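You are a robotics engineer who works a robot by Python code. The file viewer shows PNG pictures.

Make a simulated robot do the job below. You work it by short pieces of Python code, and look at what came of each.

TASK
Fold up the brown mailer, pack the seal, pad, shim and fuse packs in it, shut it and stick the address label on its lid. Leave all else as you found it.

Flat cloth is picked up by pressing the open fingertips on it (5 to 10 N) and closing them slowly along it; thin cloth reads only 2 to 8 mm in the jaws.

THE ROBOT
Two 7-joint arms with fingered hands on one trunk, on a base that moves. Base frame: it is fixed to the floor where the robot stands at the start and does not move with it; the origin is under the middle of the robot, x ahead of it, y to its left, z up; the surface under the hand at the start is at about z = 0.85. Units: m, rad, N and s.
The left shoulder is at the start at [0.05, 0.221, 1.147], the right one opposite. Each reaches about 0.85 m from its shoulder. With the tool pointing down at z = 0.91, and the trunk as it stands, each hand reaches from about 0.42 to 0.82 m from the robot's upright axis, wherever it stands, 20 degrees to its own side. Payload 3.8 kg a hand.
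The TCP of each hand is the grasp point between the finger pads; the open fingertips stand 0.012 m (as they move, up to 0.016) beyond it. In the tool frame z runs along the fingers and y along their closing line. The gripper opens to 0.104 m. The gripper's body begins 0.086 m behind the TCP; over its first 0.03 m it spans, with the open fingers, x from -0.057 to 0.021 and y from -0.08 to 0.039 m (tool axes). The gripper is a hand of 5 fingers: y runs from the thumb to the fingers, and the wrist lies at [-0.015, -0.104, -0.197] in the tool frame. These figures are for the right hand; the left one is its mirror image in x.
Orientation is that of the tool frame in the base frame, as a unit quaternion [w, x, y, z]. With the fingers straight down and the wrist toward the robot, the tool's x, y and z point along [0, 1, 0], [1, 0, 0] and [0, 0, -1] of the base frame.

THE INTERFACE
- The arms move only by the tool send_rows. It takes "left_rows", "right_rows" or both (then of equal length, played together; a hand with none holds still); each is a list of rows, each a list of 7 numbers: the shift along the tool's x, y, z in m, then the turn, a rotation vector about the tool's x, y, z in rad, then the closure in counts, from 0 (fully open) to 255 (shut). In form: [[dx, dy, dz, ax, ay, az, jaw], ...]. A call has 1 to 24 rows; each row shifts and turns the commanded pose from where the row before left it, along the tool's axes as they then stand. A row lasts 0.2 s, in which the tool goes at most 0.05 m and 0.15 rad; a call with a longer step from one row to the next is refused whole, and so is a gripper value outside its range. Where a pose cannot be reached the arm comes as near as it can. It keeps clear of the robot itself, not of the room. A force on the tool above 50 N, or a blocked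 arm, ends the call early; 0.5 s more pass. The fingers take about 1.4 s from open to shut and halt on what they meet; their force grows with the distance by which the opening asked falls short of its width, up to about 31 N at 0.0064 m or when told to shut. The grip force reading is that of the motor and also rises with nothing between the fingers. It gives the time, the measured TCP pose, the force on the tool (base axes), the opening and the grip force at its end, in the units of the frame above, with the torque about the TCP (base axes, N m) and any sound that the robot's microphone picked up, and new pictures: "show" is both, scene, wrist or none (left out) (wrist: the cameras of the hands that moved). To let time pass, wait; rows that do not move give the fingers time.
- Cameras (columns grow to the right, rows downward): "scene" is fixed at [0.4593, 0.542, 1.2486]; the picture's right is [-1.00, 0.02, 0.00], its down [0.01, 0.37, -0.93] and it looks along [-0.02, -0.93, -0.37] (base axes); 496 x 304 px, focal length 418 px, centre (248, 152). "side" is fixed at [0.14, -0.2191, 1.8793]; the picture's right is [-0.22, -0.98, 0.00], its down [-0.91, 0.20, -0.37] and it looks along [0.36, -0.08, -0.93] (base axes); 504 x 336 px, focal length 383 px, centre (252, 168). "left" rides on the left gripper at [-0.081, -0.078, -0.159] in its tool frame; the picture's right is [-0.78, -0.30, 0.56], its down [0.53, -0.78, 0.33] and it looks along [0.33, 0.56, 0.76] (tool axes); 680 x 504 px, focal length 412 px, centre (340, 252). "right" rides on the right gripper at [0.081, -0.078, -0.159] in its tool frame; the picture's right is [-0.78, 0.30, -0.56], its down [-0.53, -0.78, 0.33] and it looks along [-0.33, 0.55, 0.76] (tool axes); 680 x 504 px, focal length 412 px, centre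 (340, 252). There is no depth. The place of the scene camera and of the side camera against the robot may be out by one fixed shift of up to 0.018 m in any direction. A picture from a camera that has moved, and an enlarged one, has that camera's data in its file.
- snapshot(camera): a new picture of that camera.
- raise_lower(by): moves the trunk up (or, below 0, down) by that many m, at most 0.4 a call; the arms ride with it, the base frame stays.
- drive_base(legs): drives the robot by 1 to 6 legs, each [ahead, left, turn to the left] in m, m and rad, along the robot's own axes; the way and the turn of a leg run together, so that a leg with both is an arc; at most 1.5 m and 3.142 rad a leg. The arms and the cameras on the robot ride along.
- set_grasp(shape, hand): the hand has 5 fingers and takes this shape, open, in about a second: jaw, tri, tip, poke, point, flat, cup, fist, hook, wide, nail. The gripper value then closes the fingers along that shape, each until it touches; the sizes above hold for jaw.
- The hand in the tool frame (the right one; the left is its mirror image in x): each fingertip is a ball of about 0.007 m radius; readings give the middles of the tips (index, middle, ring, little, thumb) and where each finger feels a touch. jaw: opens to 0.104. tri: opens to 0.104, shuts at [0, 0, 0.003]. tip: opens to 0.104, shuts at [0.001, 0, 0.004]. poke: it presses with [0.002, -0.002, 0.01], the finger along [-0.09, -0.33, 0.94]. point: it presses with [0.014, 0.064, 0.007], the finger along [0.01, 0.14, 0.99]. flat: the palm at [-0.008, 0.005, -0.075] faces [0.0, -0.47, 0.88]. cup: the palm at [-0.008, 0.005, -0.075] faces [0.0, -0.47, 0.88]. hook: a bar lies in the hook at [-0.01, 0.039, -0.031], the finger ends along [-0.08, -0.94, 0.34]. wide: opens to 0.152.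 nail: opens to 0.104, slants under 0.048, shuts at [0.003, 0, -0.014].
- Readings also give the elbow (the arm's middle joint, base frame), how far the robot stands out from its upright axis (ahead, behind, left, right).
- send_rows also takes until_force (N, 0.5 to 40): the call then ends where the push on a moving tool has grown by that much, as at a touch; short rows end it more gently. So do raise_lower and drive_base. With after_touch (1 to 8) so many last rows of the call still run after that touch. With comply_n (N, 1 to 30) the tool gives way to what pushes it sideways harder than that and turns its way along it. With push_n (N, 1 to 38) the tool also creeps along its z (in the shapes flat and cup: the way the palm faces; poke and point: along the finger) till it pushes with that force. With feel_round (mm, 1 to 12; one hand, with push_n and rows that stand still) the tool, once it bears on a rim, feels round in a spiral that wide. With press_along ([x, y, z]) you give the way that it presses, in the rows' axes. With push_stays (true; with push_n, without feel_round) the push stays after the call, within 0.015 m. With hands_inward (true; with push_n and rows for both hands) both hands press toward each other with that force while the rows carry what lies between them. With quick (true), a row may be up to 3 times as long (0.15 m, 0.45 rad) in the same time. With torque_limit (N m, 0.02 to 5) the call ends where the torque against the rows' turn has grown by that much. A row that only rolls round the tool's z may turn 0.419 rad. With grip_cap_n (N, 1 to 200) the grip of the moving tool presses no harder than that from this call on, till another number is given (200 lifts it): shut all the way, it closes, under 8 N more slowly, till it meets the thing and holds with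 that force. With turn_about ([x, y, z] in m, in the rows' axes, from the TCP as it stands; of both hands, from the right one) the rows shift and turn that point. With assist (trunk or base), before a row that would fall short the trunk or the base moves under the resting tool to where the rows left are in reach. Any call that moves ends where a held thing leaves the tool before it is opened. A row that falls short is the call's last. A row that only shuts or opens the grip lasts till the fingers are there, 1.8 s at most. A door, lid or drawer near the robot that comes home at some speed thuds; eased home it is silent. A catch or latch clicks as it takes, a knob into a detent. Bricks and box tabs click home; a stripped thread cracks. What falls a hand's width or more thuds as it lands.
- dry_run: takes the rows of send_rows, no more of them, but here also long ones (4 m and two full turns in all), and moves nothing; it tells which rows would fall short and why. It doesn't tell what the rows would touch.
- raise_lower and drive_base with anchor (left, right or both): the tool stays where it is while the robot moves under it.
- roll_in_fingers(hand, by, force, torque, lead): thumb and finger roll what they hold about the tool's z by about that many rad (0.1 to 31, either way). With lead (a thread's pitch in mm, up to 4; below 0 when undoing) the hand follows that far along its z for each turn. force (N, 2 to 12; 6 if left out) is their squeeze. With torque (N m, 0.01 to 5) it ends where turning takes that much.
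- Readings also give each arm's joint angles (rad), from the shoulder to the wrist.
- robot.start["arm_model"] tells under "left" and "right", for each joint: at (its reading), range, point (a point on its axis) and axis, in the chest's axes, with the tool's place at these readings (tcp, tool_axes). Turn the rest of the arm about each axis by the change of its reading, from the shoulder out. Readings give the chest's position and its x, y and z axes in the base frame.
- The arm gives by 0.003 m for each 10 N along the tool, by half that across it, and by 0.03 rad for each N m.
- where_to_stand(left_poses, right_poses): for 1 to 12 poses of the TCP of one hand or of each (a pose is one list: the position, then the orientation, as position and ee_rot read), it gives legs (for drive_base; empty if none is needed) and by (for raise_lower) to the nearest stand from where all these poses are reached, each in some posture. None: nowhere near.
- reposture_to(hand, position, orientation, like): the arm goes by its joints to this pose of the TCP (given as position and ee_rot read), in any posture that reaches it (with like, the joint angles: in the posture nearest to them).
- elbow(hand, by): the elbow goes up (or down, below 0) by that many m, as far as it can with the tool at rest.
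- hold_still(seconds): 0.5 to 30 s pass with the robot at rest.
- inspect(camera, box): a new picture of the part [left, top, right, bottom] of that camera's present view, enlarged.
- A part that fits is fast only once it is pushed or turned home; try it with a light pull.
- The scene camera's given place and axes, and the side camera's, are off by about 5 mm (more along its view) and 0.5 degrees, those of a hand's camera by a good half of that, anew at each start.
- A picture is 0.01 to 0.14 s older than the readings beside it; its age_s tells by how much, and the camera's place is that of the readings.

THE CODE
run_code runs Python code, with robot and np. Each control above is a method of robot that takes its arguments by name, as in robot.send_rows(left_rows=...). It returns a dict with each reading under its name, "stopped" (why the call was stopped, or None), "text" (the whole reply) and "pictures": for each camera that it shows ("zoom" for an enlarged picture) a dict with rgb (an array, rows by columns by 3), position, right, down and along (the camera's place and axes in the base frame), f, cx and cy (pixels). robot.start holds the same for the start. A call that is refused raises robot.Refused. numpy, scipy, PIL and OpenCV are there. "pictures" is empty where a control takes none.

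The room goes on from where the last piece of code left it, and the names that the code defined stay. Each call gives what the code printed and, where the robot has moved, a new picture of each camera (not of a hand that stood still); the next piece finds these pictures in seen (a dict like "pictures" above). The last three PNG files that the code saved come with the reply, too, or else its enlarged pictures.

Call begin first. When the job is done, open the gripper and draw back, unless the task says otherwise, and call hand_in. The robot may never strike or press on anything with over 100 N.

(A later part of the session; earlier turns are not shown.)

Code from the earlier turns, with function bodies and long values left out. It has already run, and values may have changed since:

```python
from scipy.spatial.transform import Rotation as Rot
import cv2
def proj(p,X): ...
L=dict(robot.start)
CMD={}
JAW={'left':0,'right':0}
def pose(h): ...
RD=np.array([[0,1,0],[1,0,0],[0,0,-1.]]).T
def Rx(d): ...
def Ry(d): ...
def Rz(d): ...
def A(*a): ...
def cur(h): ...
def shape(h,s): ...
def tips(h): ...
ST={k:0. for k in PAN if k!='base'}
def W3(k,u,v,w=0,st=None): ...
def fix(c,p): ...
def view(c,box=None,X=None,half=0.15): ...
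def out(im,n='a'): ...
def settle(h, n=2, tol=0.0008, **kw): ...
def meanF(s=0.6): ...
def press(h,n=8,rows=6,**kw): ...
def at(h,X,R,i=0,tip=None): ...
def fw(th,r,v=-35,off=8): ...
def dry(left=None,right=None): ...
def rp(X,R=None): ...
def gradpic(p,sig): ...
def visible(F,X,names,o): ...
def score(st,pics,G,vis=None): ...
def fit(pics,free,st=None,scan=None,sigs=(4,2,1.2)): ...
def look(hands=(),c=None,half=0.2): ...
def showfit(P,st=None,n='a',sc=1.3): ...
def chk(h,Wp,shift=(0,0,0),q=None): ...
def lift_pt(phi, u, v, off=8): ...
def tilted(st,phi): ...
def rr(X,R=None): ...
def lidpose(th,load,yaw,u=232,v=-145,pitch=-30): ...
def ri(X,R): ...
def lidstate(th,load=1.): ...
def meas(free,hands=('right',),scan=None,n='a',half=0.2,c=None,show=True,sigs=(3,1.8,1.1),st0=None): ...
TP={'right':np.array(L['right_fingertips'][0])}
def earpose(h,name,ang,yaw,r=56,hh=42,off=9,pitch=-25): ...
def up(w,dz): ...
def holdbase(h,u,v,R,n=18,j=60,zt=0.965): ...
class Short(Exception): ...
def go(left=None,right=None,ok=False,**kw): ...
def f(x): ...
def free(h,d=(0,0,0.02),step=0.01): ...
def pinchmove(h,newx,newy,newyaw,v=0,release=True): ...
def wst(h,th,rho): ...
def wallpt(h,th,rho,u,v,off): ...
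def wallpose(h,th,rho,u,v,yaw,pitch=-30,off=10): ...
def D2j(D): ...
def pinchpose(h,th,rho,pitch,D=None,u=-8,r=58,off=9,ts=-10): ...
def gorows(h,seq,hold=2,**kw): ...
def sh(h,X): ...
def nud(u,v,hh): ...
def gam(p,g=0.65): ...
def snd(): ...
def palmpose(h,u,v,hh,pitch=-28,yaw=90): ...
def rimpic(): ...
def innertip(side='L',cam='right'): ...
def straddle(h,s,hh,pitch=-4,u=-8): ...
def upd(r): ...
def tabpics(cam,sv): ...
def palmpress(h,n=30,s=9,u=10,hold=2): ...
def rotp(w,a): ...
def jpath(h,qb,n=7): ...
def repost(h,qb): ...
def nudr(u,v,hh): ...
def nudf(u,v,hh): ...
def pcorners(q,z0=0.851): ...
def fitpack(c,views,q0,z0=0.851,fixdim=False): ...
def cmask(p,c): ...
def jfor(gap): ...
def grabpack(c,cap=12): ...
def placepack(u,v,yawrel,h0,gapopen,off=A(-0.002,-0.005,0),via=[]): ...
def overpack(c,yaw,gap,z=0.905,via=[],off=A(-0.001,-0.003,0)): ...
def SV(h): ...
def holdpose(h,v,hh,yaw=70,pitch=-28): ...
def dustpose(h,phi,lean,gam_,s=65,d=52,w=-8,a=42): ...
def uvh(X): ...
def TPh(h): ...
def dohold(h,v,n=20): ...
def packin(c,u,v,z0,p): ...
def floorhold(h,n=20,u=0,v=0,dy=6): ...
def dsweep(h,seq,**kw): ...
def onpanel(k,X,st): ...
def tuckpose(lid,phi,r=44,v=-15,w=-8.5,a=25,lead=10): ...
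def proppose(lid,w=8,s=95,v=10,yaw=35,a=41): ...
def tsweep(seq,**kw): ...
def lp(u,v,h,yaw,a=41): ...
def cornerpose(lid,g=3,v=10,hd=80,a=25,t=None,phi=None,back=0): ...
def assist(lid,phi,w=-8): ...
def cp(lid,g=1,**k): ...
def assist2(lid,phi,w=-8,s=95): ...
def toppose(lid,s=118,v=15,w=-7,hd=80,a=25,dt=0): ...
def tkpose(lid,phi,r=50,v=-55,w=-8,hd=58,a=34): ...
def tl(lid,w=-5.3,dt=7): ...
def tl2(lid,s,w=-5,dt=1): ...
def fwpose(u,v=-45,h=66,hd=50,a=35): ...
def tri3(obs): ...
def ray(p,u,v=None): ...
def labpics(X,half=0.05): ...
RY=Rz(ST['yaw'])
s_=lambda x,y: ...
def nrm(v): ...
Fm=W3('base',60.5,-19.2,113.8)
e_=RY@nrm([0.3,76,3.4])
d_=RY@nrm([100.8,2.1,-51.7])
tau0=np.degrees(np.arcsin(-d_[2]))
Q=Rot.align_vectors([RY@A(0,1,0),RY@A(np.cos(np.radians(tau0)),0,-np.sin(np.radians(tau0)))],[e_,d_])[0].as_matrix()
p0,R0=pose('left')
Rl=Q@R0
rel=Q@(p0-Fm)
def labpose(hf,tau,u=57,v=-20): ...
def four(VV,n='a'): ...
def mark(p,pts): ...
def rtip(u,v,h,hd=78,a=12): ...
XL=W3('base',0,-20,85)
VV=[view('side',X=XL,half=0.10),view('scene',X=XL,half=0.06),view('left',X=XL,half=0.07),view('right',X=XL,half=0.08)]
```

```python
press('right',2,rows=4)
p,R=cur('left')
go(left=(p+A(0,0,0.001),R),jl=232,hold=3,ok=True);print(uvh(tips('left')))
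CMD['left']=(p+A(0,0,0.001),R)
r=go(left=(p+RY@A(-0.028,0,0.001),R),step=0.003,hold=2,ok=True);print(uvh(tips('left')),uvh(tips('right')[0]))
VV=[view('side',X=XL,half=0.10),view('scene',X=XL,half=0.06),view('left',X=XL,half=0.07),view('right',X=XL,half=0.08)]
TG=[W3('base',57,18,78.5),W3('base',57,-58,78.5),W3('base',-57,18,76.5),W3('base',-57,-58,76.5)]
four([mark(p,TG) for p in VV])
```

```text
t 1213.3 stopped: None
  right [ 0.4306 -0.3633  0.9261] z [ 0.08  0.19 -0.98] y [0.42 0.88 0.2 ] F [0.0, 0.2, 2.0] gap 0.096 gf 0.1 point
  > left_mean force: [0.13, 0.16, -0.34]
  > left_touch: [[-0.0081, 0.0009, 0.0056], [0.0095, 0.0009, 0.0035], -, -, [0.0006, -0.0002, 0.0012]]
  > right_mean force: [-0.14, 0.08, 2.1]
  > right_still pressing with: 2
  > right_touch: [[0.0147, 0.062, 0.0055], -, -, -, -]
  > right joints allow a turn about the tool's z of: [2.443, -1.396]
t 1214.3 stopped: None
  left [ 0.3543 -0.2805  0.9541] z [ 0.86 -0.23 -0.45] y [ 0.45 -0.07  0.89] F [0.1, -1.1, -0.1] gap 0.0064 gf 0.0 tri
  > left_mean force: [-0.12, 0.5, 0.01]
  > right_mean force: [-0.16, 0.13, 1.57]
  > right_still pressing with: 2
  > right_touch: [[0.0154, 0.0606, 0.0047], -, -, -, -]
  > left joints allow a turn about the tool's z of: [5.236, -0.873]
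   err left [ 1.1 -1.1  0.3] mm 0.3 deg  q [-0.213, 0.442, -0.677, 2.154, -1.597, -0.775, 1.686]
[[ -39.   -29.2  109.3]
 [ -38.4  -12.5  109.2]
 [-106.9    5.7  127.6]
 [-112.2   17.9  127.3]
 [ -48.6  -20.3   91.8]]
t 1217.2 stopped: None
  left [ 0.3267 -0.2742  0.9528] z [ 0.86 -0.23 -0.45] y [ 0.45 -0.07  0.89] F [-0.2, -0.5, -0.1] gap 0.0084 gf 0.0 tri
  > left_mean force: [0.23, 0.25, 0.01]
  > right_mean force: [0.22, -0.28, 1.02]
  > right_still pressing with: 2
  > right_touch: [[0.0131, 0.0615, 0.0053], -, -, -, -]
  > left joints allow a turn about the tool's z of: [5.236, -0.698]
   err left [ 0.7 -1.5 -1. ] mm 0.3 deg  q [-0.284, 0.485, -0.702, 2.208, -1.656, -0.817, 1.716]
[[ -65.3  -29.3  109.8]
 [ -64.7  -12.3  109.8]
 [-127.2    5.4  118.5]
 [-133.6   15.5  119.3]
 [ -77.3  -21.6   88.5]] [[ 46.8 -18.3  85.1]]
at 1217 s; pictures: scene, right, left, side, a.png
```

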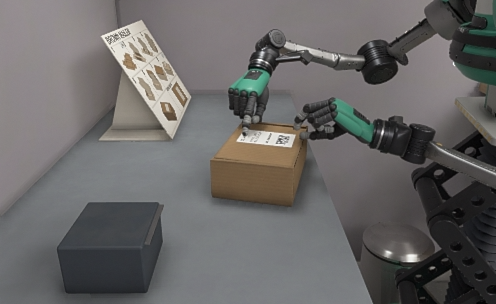

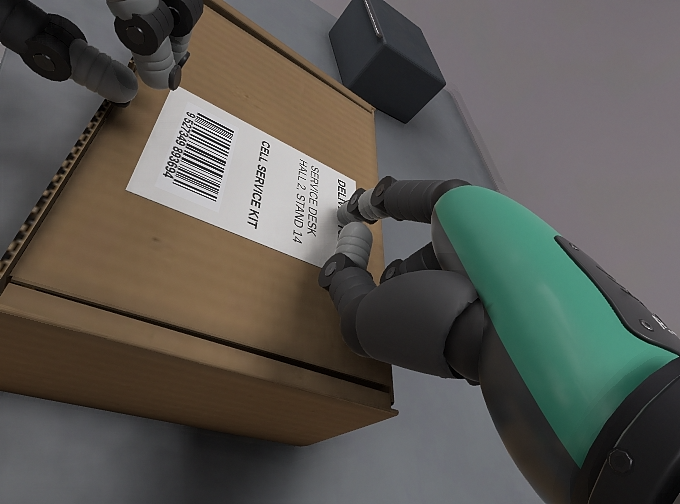

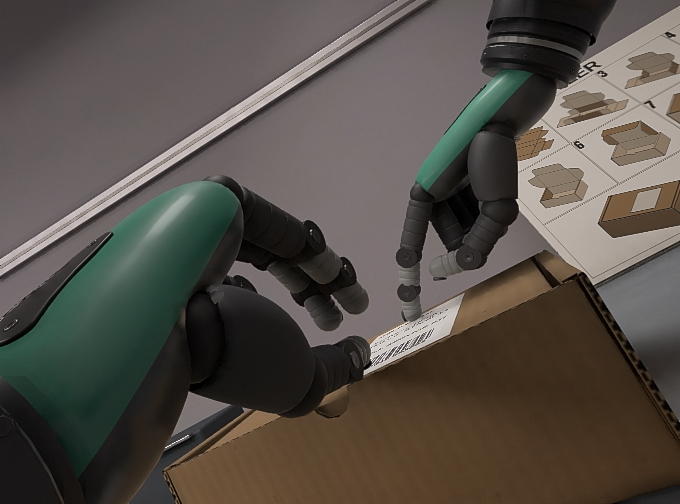

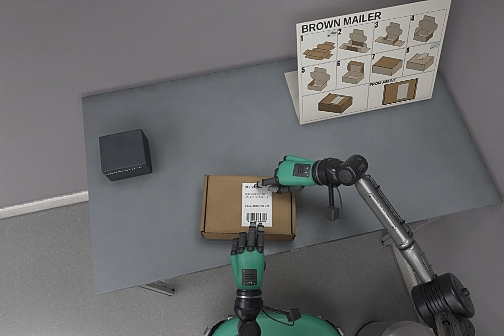

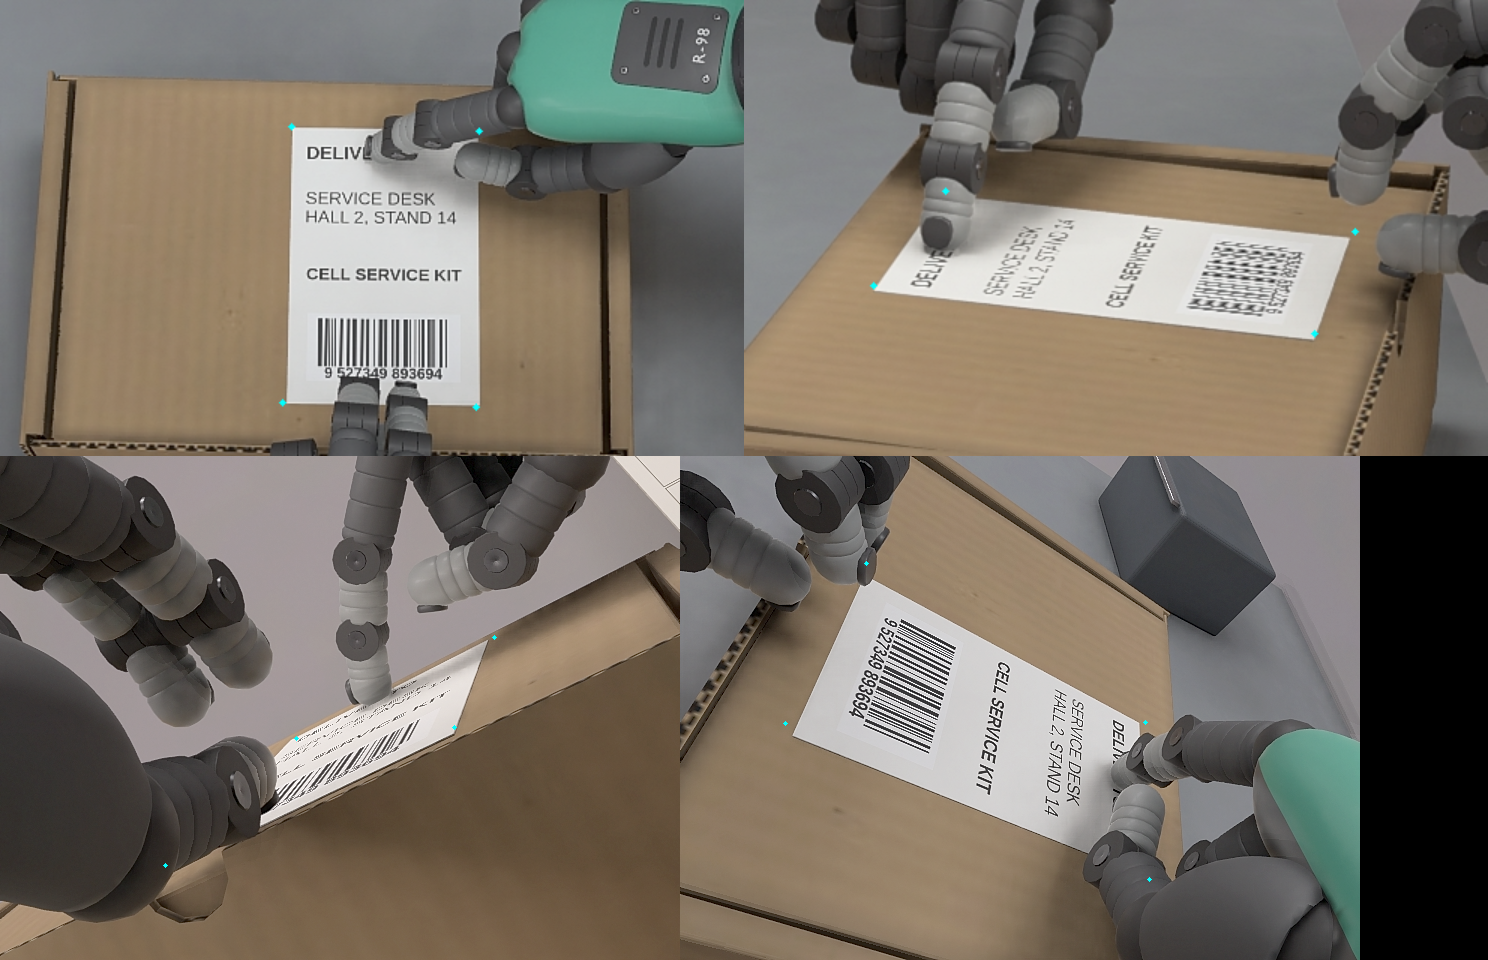

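```python
p,R=cur('left')
go(left=[(p+RY@A(-0.01,0,0.03),R),(A(0.36,-0.08,1.0),Rz(-25)@RD@Rx(-50))],step=0.02,hold=1,quiet=True)
def presspt(u,v,n=9,hold=1.5,first=False):
    if not first:
        go(right=[rtip(u,v,97),rtip(u,v,89)],step=0.015,hold=1,quiet=True)
        go(right=rtip(u,v,78),step=0.002,until_force=2,quiet=True)
    CMD.pop('right',None)
    r=upd(robot.send_rows(right_rows=[[0,0,0,0,0,0,JAW['right']]]*6,push_n=n,push_stays=True,press_along=list(map(float,pose('right')[1].T@A(0,0,-1)))))
    meanF(hold);print((u,v),uvh(tips('right')[0]),L['right_mean force'],r['stopped'])
    free('right',(0,0,0.013),step=0.005)
presspt(45,-20,first=True)
presspt(0,-20,n=10,hold=2)
VV=[view('side',X=XL,half=0.10),view('scene',X=XL,half=0.06),view('left',X=XL,half=0.10),view('right',X=XL,half=0.08)]
four([mark(p,TG) for p in VV])
```

```text
(45, -20) [[ 45.4 -17.7  82.8]] [-0.38, -1.64, 9.22] None
(0, -20) [[ -0.8 -19.   81.5]] [-0.39, -1.06, 9.96] None
at 1234 s; pictures: scene, right, left, side, a.png
```

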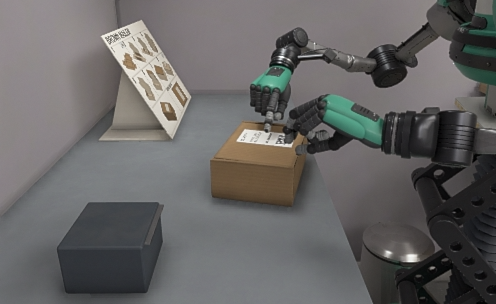

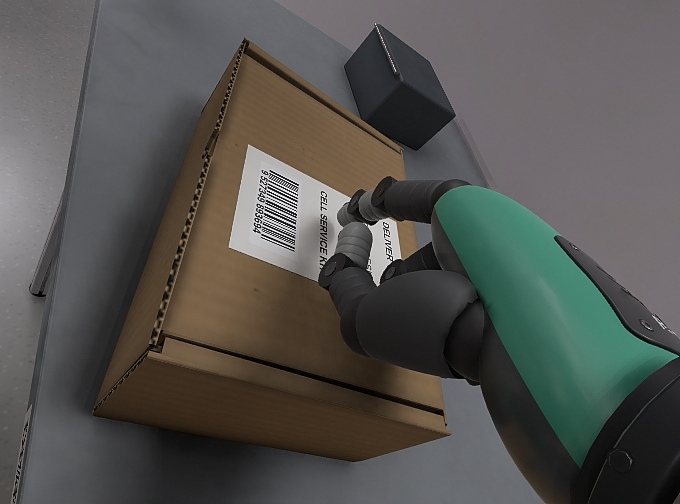

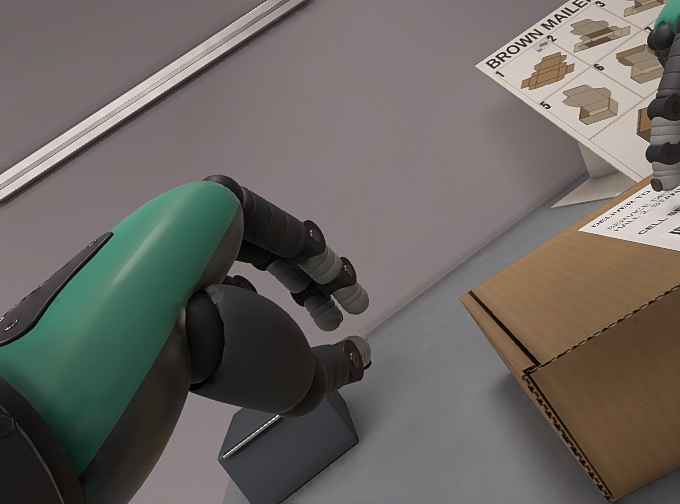

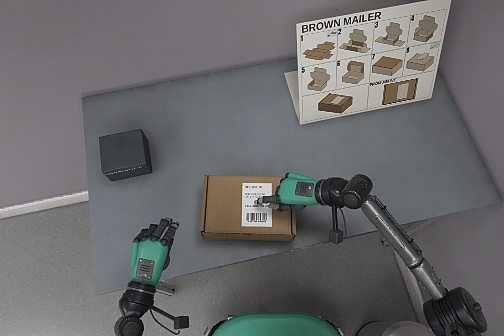

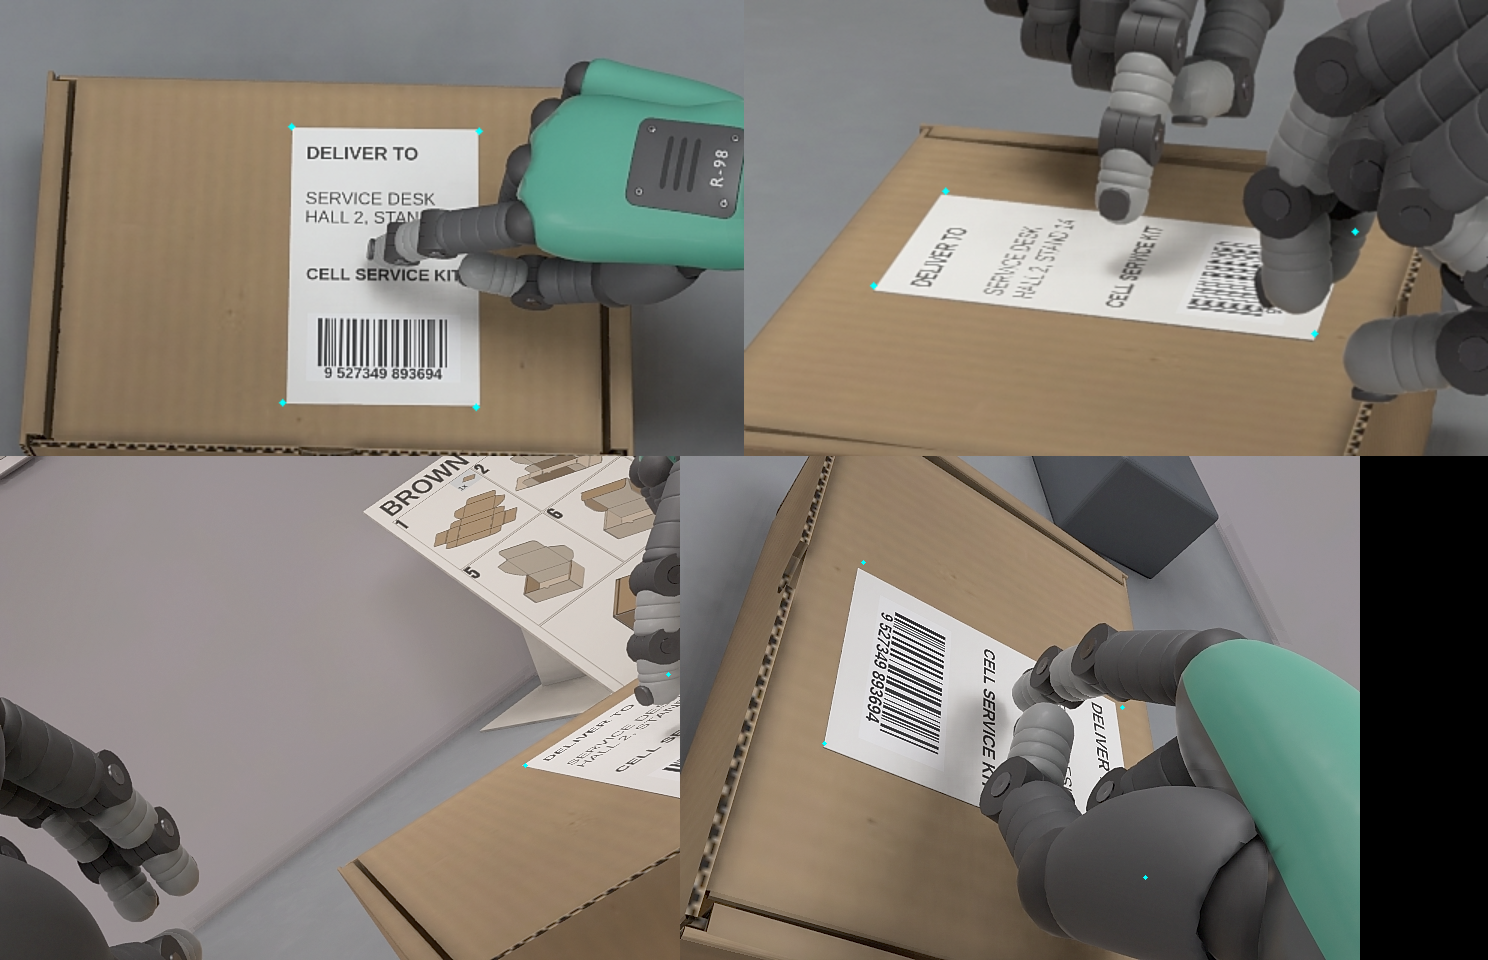

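```python
for u,v in [(-44,-20),(-45,7),(0,8),(45,7),(45,-47),(0,-48),(-45,-47)]:
    presspt(u,v,n=8,hold=1.0)
go(right=rtip(0,-110,130),hold=1,quiet=True)
VV=[view('side',X=XL,half=0.10),view('scene',X=XL,half=0.06),view('left',X=XL,half=0.10),view('right',X=XL,half=0.08)]
four([mark(p,TG) for p in VV])
```

```text
(-44, -20) [[-42.  -20.6  80.2]] [-0.91, -0.35, 7.79] None
(-45, 7) [[-44.6   9.7  80.5]] [-0.56, -1.06, 7.41] None
(0, 8) [[ 0.  10.5 82.1]] [-0.75, -1.82, 8.38] None
(45, 7) [[45.7  8.2 82.4]] [-0.98, -1.2, 7.83] None
(45, -47) [[ 45.9 -44.3  82.5]] [-0.83, -1.08, 8.01] None
(0, -48) [[  1.  -45.6  80.2]] [-0.42, -0.51, 7.3] None
(-45, -47) [[-43.4 -45.2  80.3]] [-0.87, -1.5, 8.02] None
at 1288 s; pictures: scene, right, side, a.png
```

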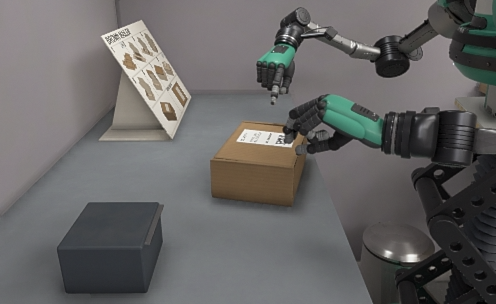

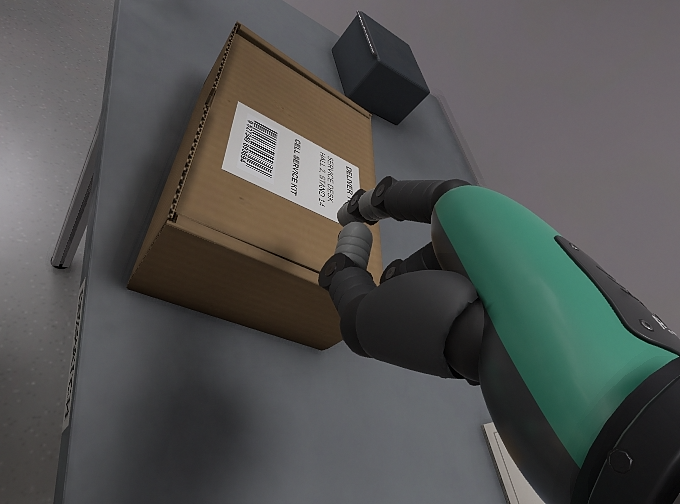

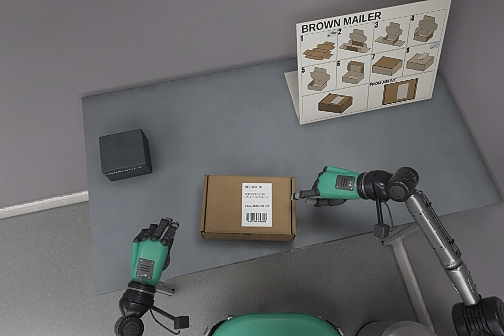

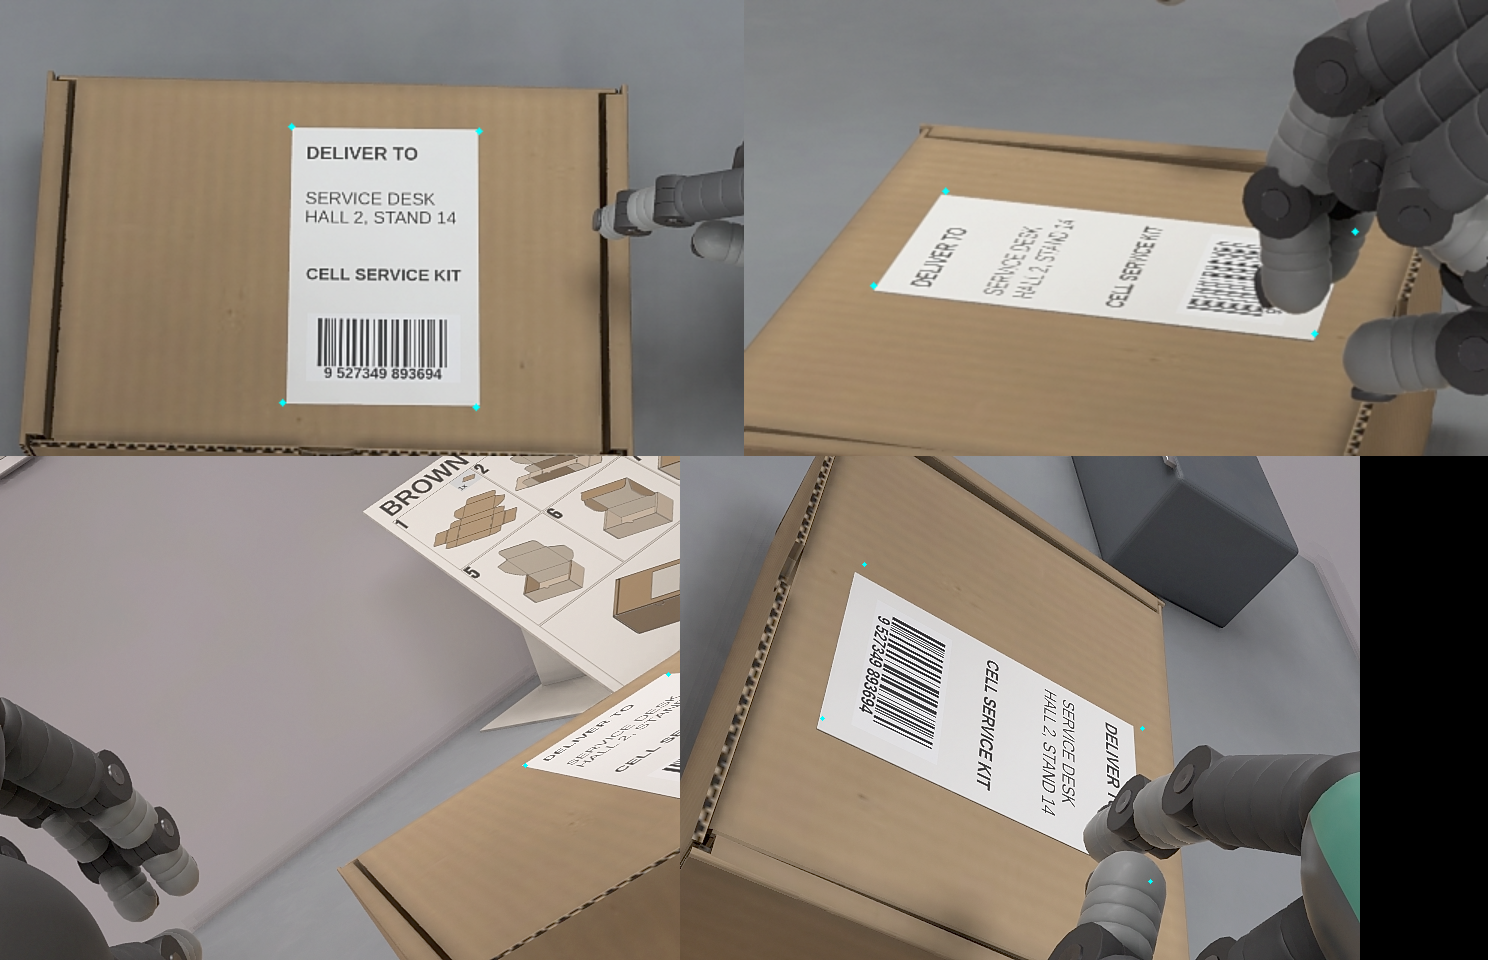

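```python
pa=view('side',X=XL,half=0.10)
go(right=[rtip(-30,-30,110,a=30),rtip(-30,-30,89,a=30)],step=0.015,hold=1,quiet=True)
go(right=rtip(-30,-30,78,a=30),step=0.002,until_force=1.5,quiet=True)
CMD.pop('right',None);R=pose('right')[1];dn=list(map(float,R.T@A(0,0,-1)));dv=R.T@(RY@A(0,0.001,0))
r=upd(robot.send_rows(right_rows=[[0,0,0,0,0,0,JAW['right']]]*4,push_n=2,press_along=dn));a0=uvh(tips('right')[0])
r=upd(robot.send_rows(right_rows=[[*map(float,dv),0,0,0,JAW['right']]]*6+[[0,0,0,0,0,0,JAW['right']]]*2,push_n=2,press_along=dn));print(a0,uvh(tips('right')[0]),RY.T@np.array(L['right_mean force']),r['stopped'])
free('right',(0,0,0.015),step=0.005)
go(right=rtip(0,-110,130),hold=1,quiet=True)
pb=view('side',X=XL,half=0.10)
g=lambda p:cv2.cvtColor(np.asarray(p['rgb']).astype(np.uint8),cv2.COLOR_RGB2GRAY).astype(np.float32)
for nm,(y0,y1,x0,x1) in {'barcode':(195,275,185,325),'head':(80,160,185,325),'box corner':(35,110,10,90),'box front':(250,330,5,85)}.items():
    a_,b_=g(pa)[y0:y1,x0:x1],g(pb)[y0:y1,x0:x1];print(nm,np.round(cv2.phaseCorrelate(a_,b_,cv2.createHanningWindow(a_.shape[::-1],cv2.CV_32F))[0],2),'px of 0.6 mm')
out(np.hstack([gam(pa,0.8),gam(pb,0.8)]),'a')
```

```text
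[[-30.4 -29.   86.8]] [[-30.6 -24.7  86.4]] [ 0.0755 -1.2177  2.27  ] None
barcode [-0.01  0.01] px of 0.6 mm
head [-0.01  0.02] px of 0.6 mm
box corner [-0.02  0.46] px of 0.6 mm
box front [ 0.   -0.06] px of 0.6 mm
at 1296 s; pictures: scene, right, side, a.png
```

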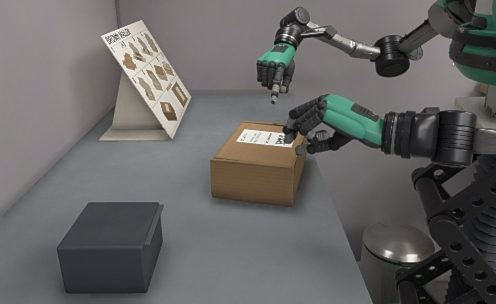

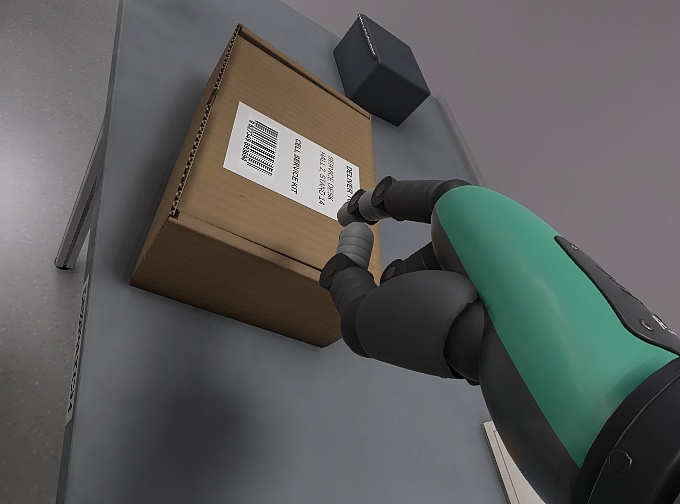

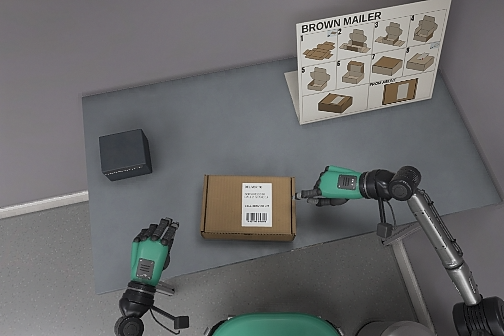

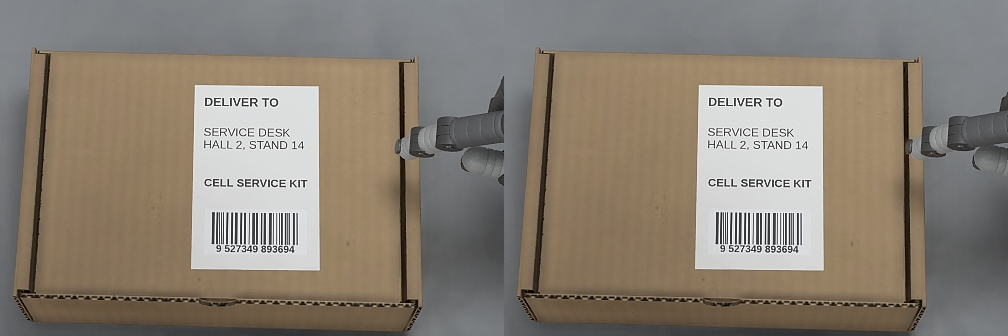

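```python
import inspect as _i
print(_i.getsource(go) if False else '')
pl,Rl=cur('left'); pr,Rr=cur('right')
print(pl,pr)
r=go(right=[(pr+np.array([0,0,0.05]),Rr),(np.array([0.33,-0.55,1.05]),Rr)])
r=go(left=[(pl+np.array([0.01,0.03,0.04]),Rl),(np.array([0.38,0.03,1.06]),Rl)])
print(pose('left')[0],pose('right')[0])
```

```text
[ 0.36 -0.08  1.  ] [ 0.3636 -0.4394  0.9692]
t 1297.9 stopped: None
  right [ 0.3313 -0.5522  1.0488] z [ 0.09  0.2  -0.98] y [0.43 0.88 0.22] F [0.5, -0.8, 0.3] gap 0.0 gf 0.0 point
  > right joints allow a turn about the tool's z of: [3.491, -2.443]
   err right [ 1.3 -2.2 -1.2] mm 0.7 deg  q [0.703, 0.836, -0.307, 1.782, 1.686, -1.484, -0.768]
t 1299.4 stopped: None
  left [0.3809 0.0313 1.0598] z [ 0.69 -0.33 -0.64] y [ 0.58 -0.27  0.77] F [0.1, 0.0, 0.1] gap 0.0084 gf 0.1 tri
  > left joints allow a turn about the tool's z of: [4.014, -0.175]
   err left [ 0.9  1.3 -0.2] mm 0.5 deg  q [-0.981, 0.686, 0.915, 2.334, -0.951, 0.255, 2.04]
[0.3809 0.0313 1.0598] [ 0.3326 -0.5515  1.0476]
at 1299 s; pictures: scene, right, left, side
```

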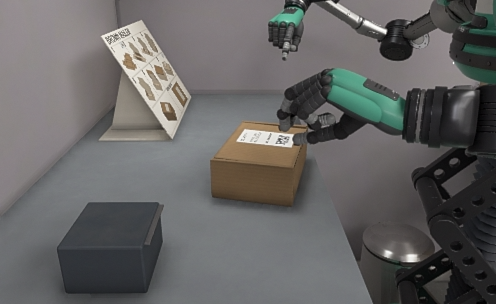

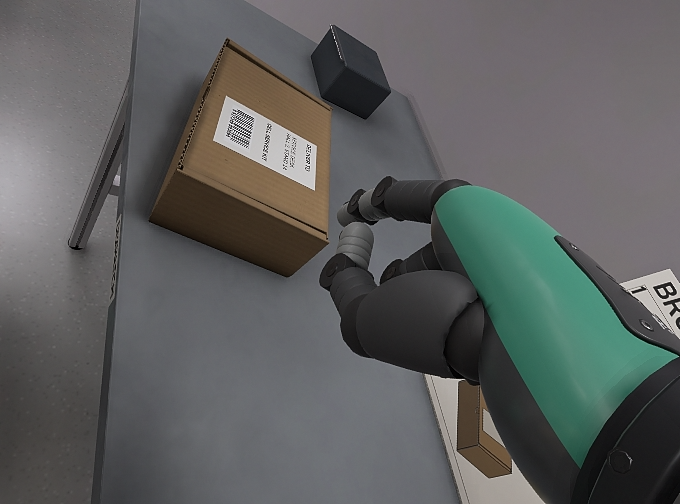

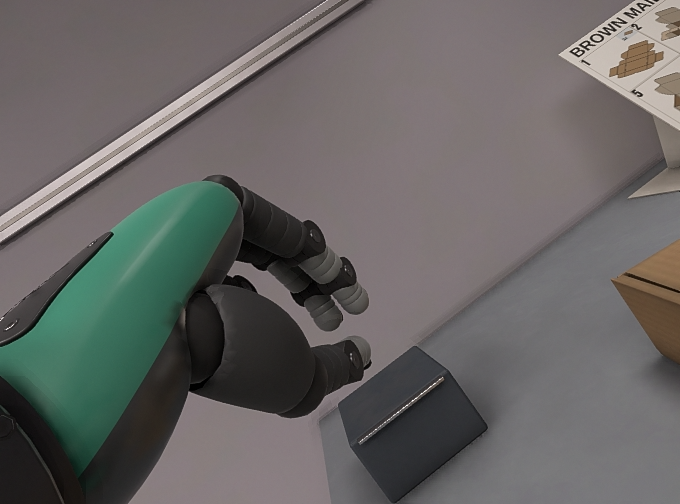

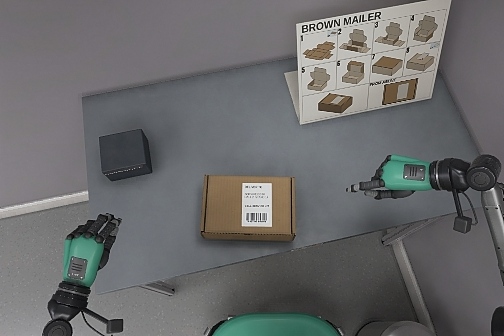

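```python
shape('right','jaw'); shape('left','jaw')
r=robot.hold_still(seconds=15)
print(r['text'][:1500])
from PIL import Image
z=robot.inspect(camera='side',box=[285,0,460,130])['pictures']['zoom']['rgb']; Image.fromarray(z).save('f_board.png')
z=robot.inspect(camera='side',box=[185,160,315,255])['pictures']['zoom']['rgb']; Image.fromarray(z).save('f_box.png')
z=robot.inspect(camera='right',box=[130,20,400,290])['pictures']['zoom']['rgb']; Image.fromarray(z).save('f_box2.png')
```

```text
right jaw [[0.0065, 0.0596, 0.0028], [-0.0112, 0.0551, 0.0055], [-0.0265, 0.0497, 0.0022], [-0.0416, 0.0471, -0.0143], [0.001, -0.0536, 0.0029]] 0.0963 None
left jaw [[-0.0064, 0.0558, 0.0039], [0.0104, 0.0567, 0.0048], [0.0283, 0.0521, 0.0022], [0.044, 0.0448, -0.0139], [-0.0007, -0.0593, 0.0016]] 0.0966 None
time: 1316.3
left_position: [0.3808, 0.0311, 1.0597]
left_ee_rot: [0.359, 0.763, 0.488, 0.224]
left_contact_force: [0.3, -0.3, 1.3]
left_mean force: [-0.01, 0.0, -0.02]
left_moment: [0.0, -0.02, 0.0]
left_finger_gap: 0.1026
left_gripper_force: 0.1
left_shape: jaw
left_fingertips: [[-0.0064, 0.0558, 0.0039], [0.0116, 0.0589, 0.0034], [0.0275, 0.0607, -0.0003], [0.0426, 0.0565, -0.0193], [0.0, -0.0601, 0.0026]]
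left_joint angles: [-0.981, 0.686, 0.915, 2.335, -0.951, 0.253, 2.04]
left_elbow: [-0.1391, 0.1821, 1.0986]
right_position: [0.3326, -0.5514, 1.0478]
right_ee_rot: [0.022, 0.222, 0.969, 0.106]
right_contact_force: [-0.1, -0.5, 0.0]
right_mean force: [-0.08, -0.01, -0.01]
right_moment: [0.0, 0.0, 0.01]
right_finger_gap: 0.1037
right_gripper_force: 0.1
right_shape: jaw
right_fingertips: [[0.0065, 0.0596, 0.0028], [-0.0113, 0.0587, 0.0043], [-0.0273, 0.0584, 0.0016], [-0.0431, 0.0565, -0.0196], [0.0001, -0.0584, 0.0021]]
right_joint angles: [0.703, 0.834, -0.311, 1.78, 1.682, -1.484, -0.77]
right_elbow: [-0.0082, -0.7196, 1.0753]
trunk travel left (down, up): [-0.293, 0.163]
robot x, y, heading: [-0.0892, -0.2631, -0.213]
stands out: [0.533, 0.375, 0.508, 0.509]
chest position: [-0.0947, -0.2625, 1.2233]
chest axes: [[0.9746, -0.2126, -0.0706], [0.2132, 0.977, 0.0], [0.069, -0.015, 0.9975]]
at 1316 s; pictures: scene, right, left, side, f_board.png, f_box.png, f_box2.png
```

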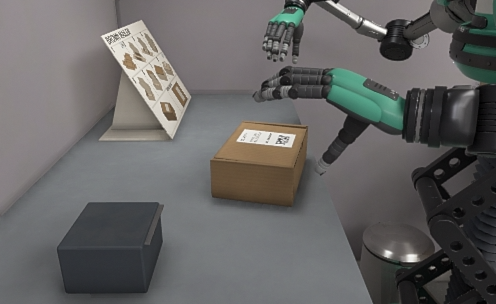

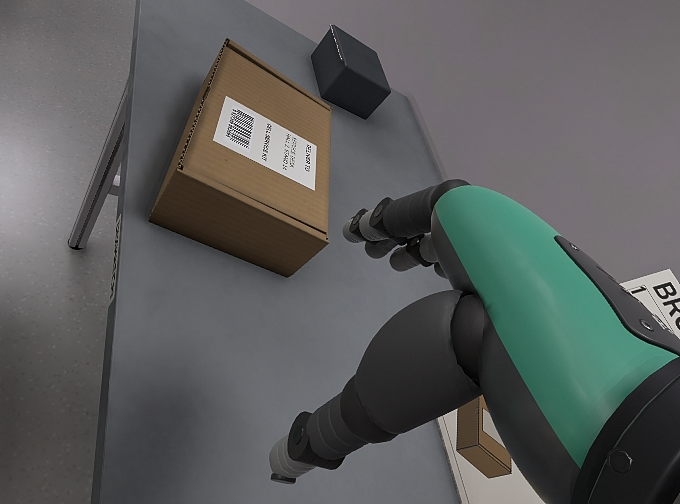

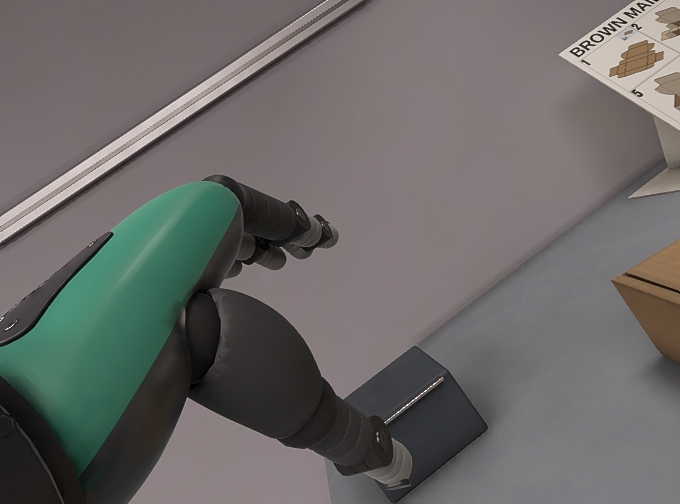

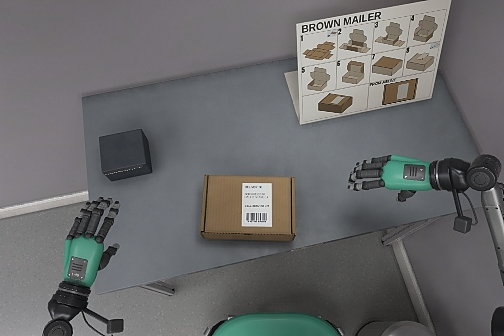

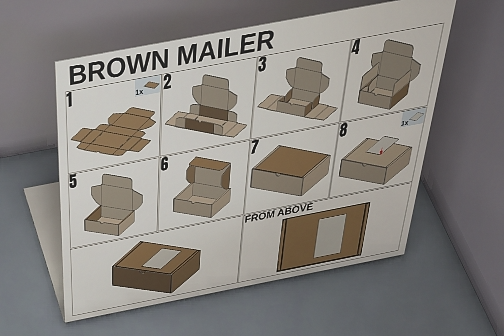

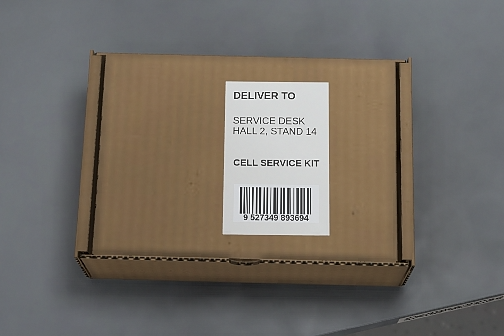

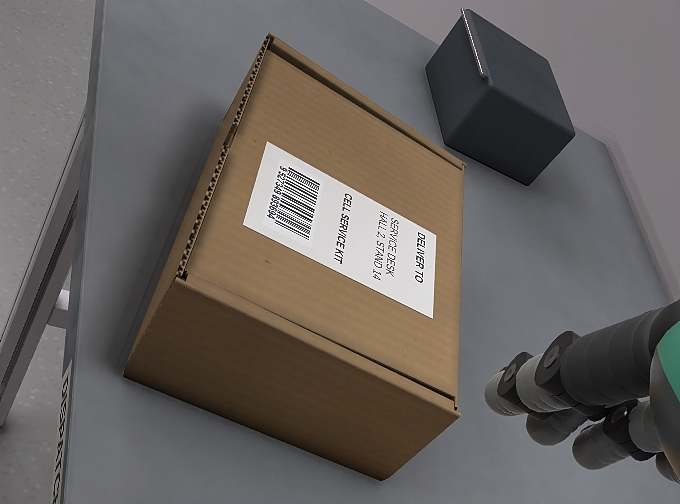

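Request:
hand_in()

```text
Handed in.
```

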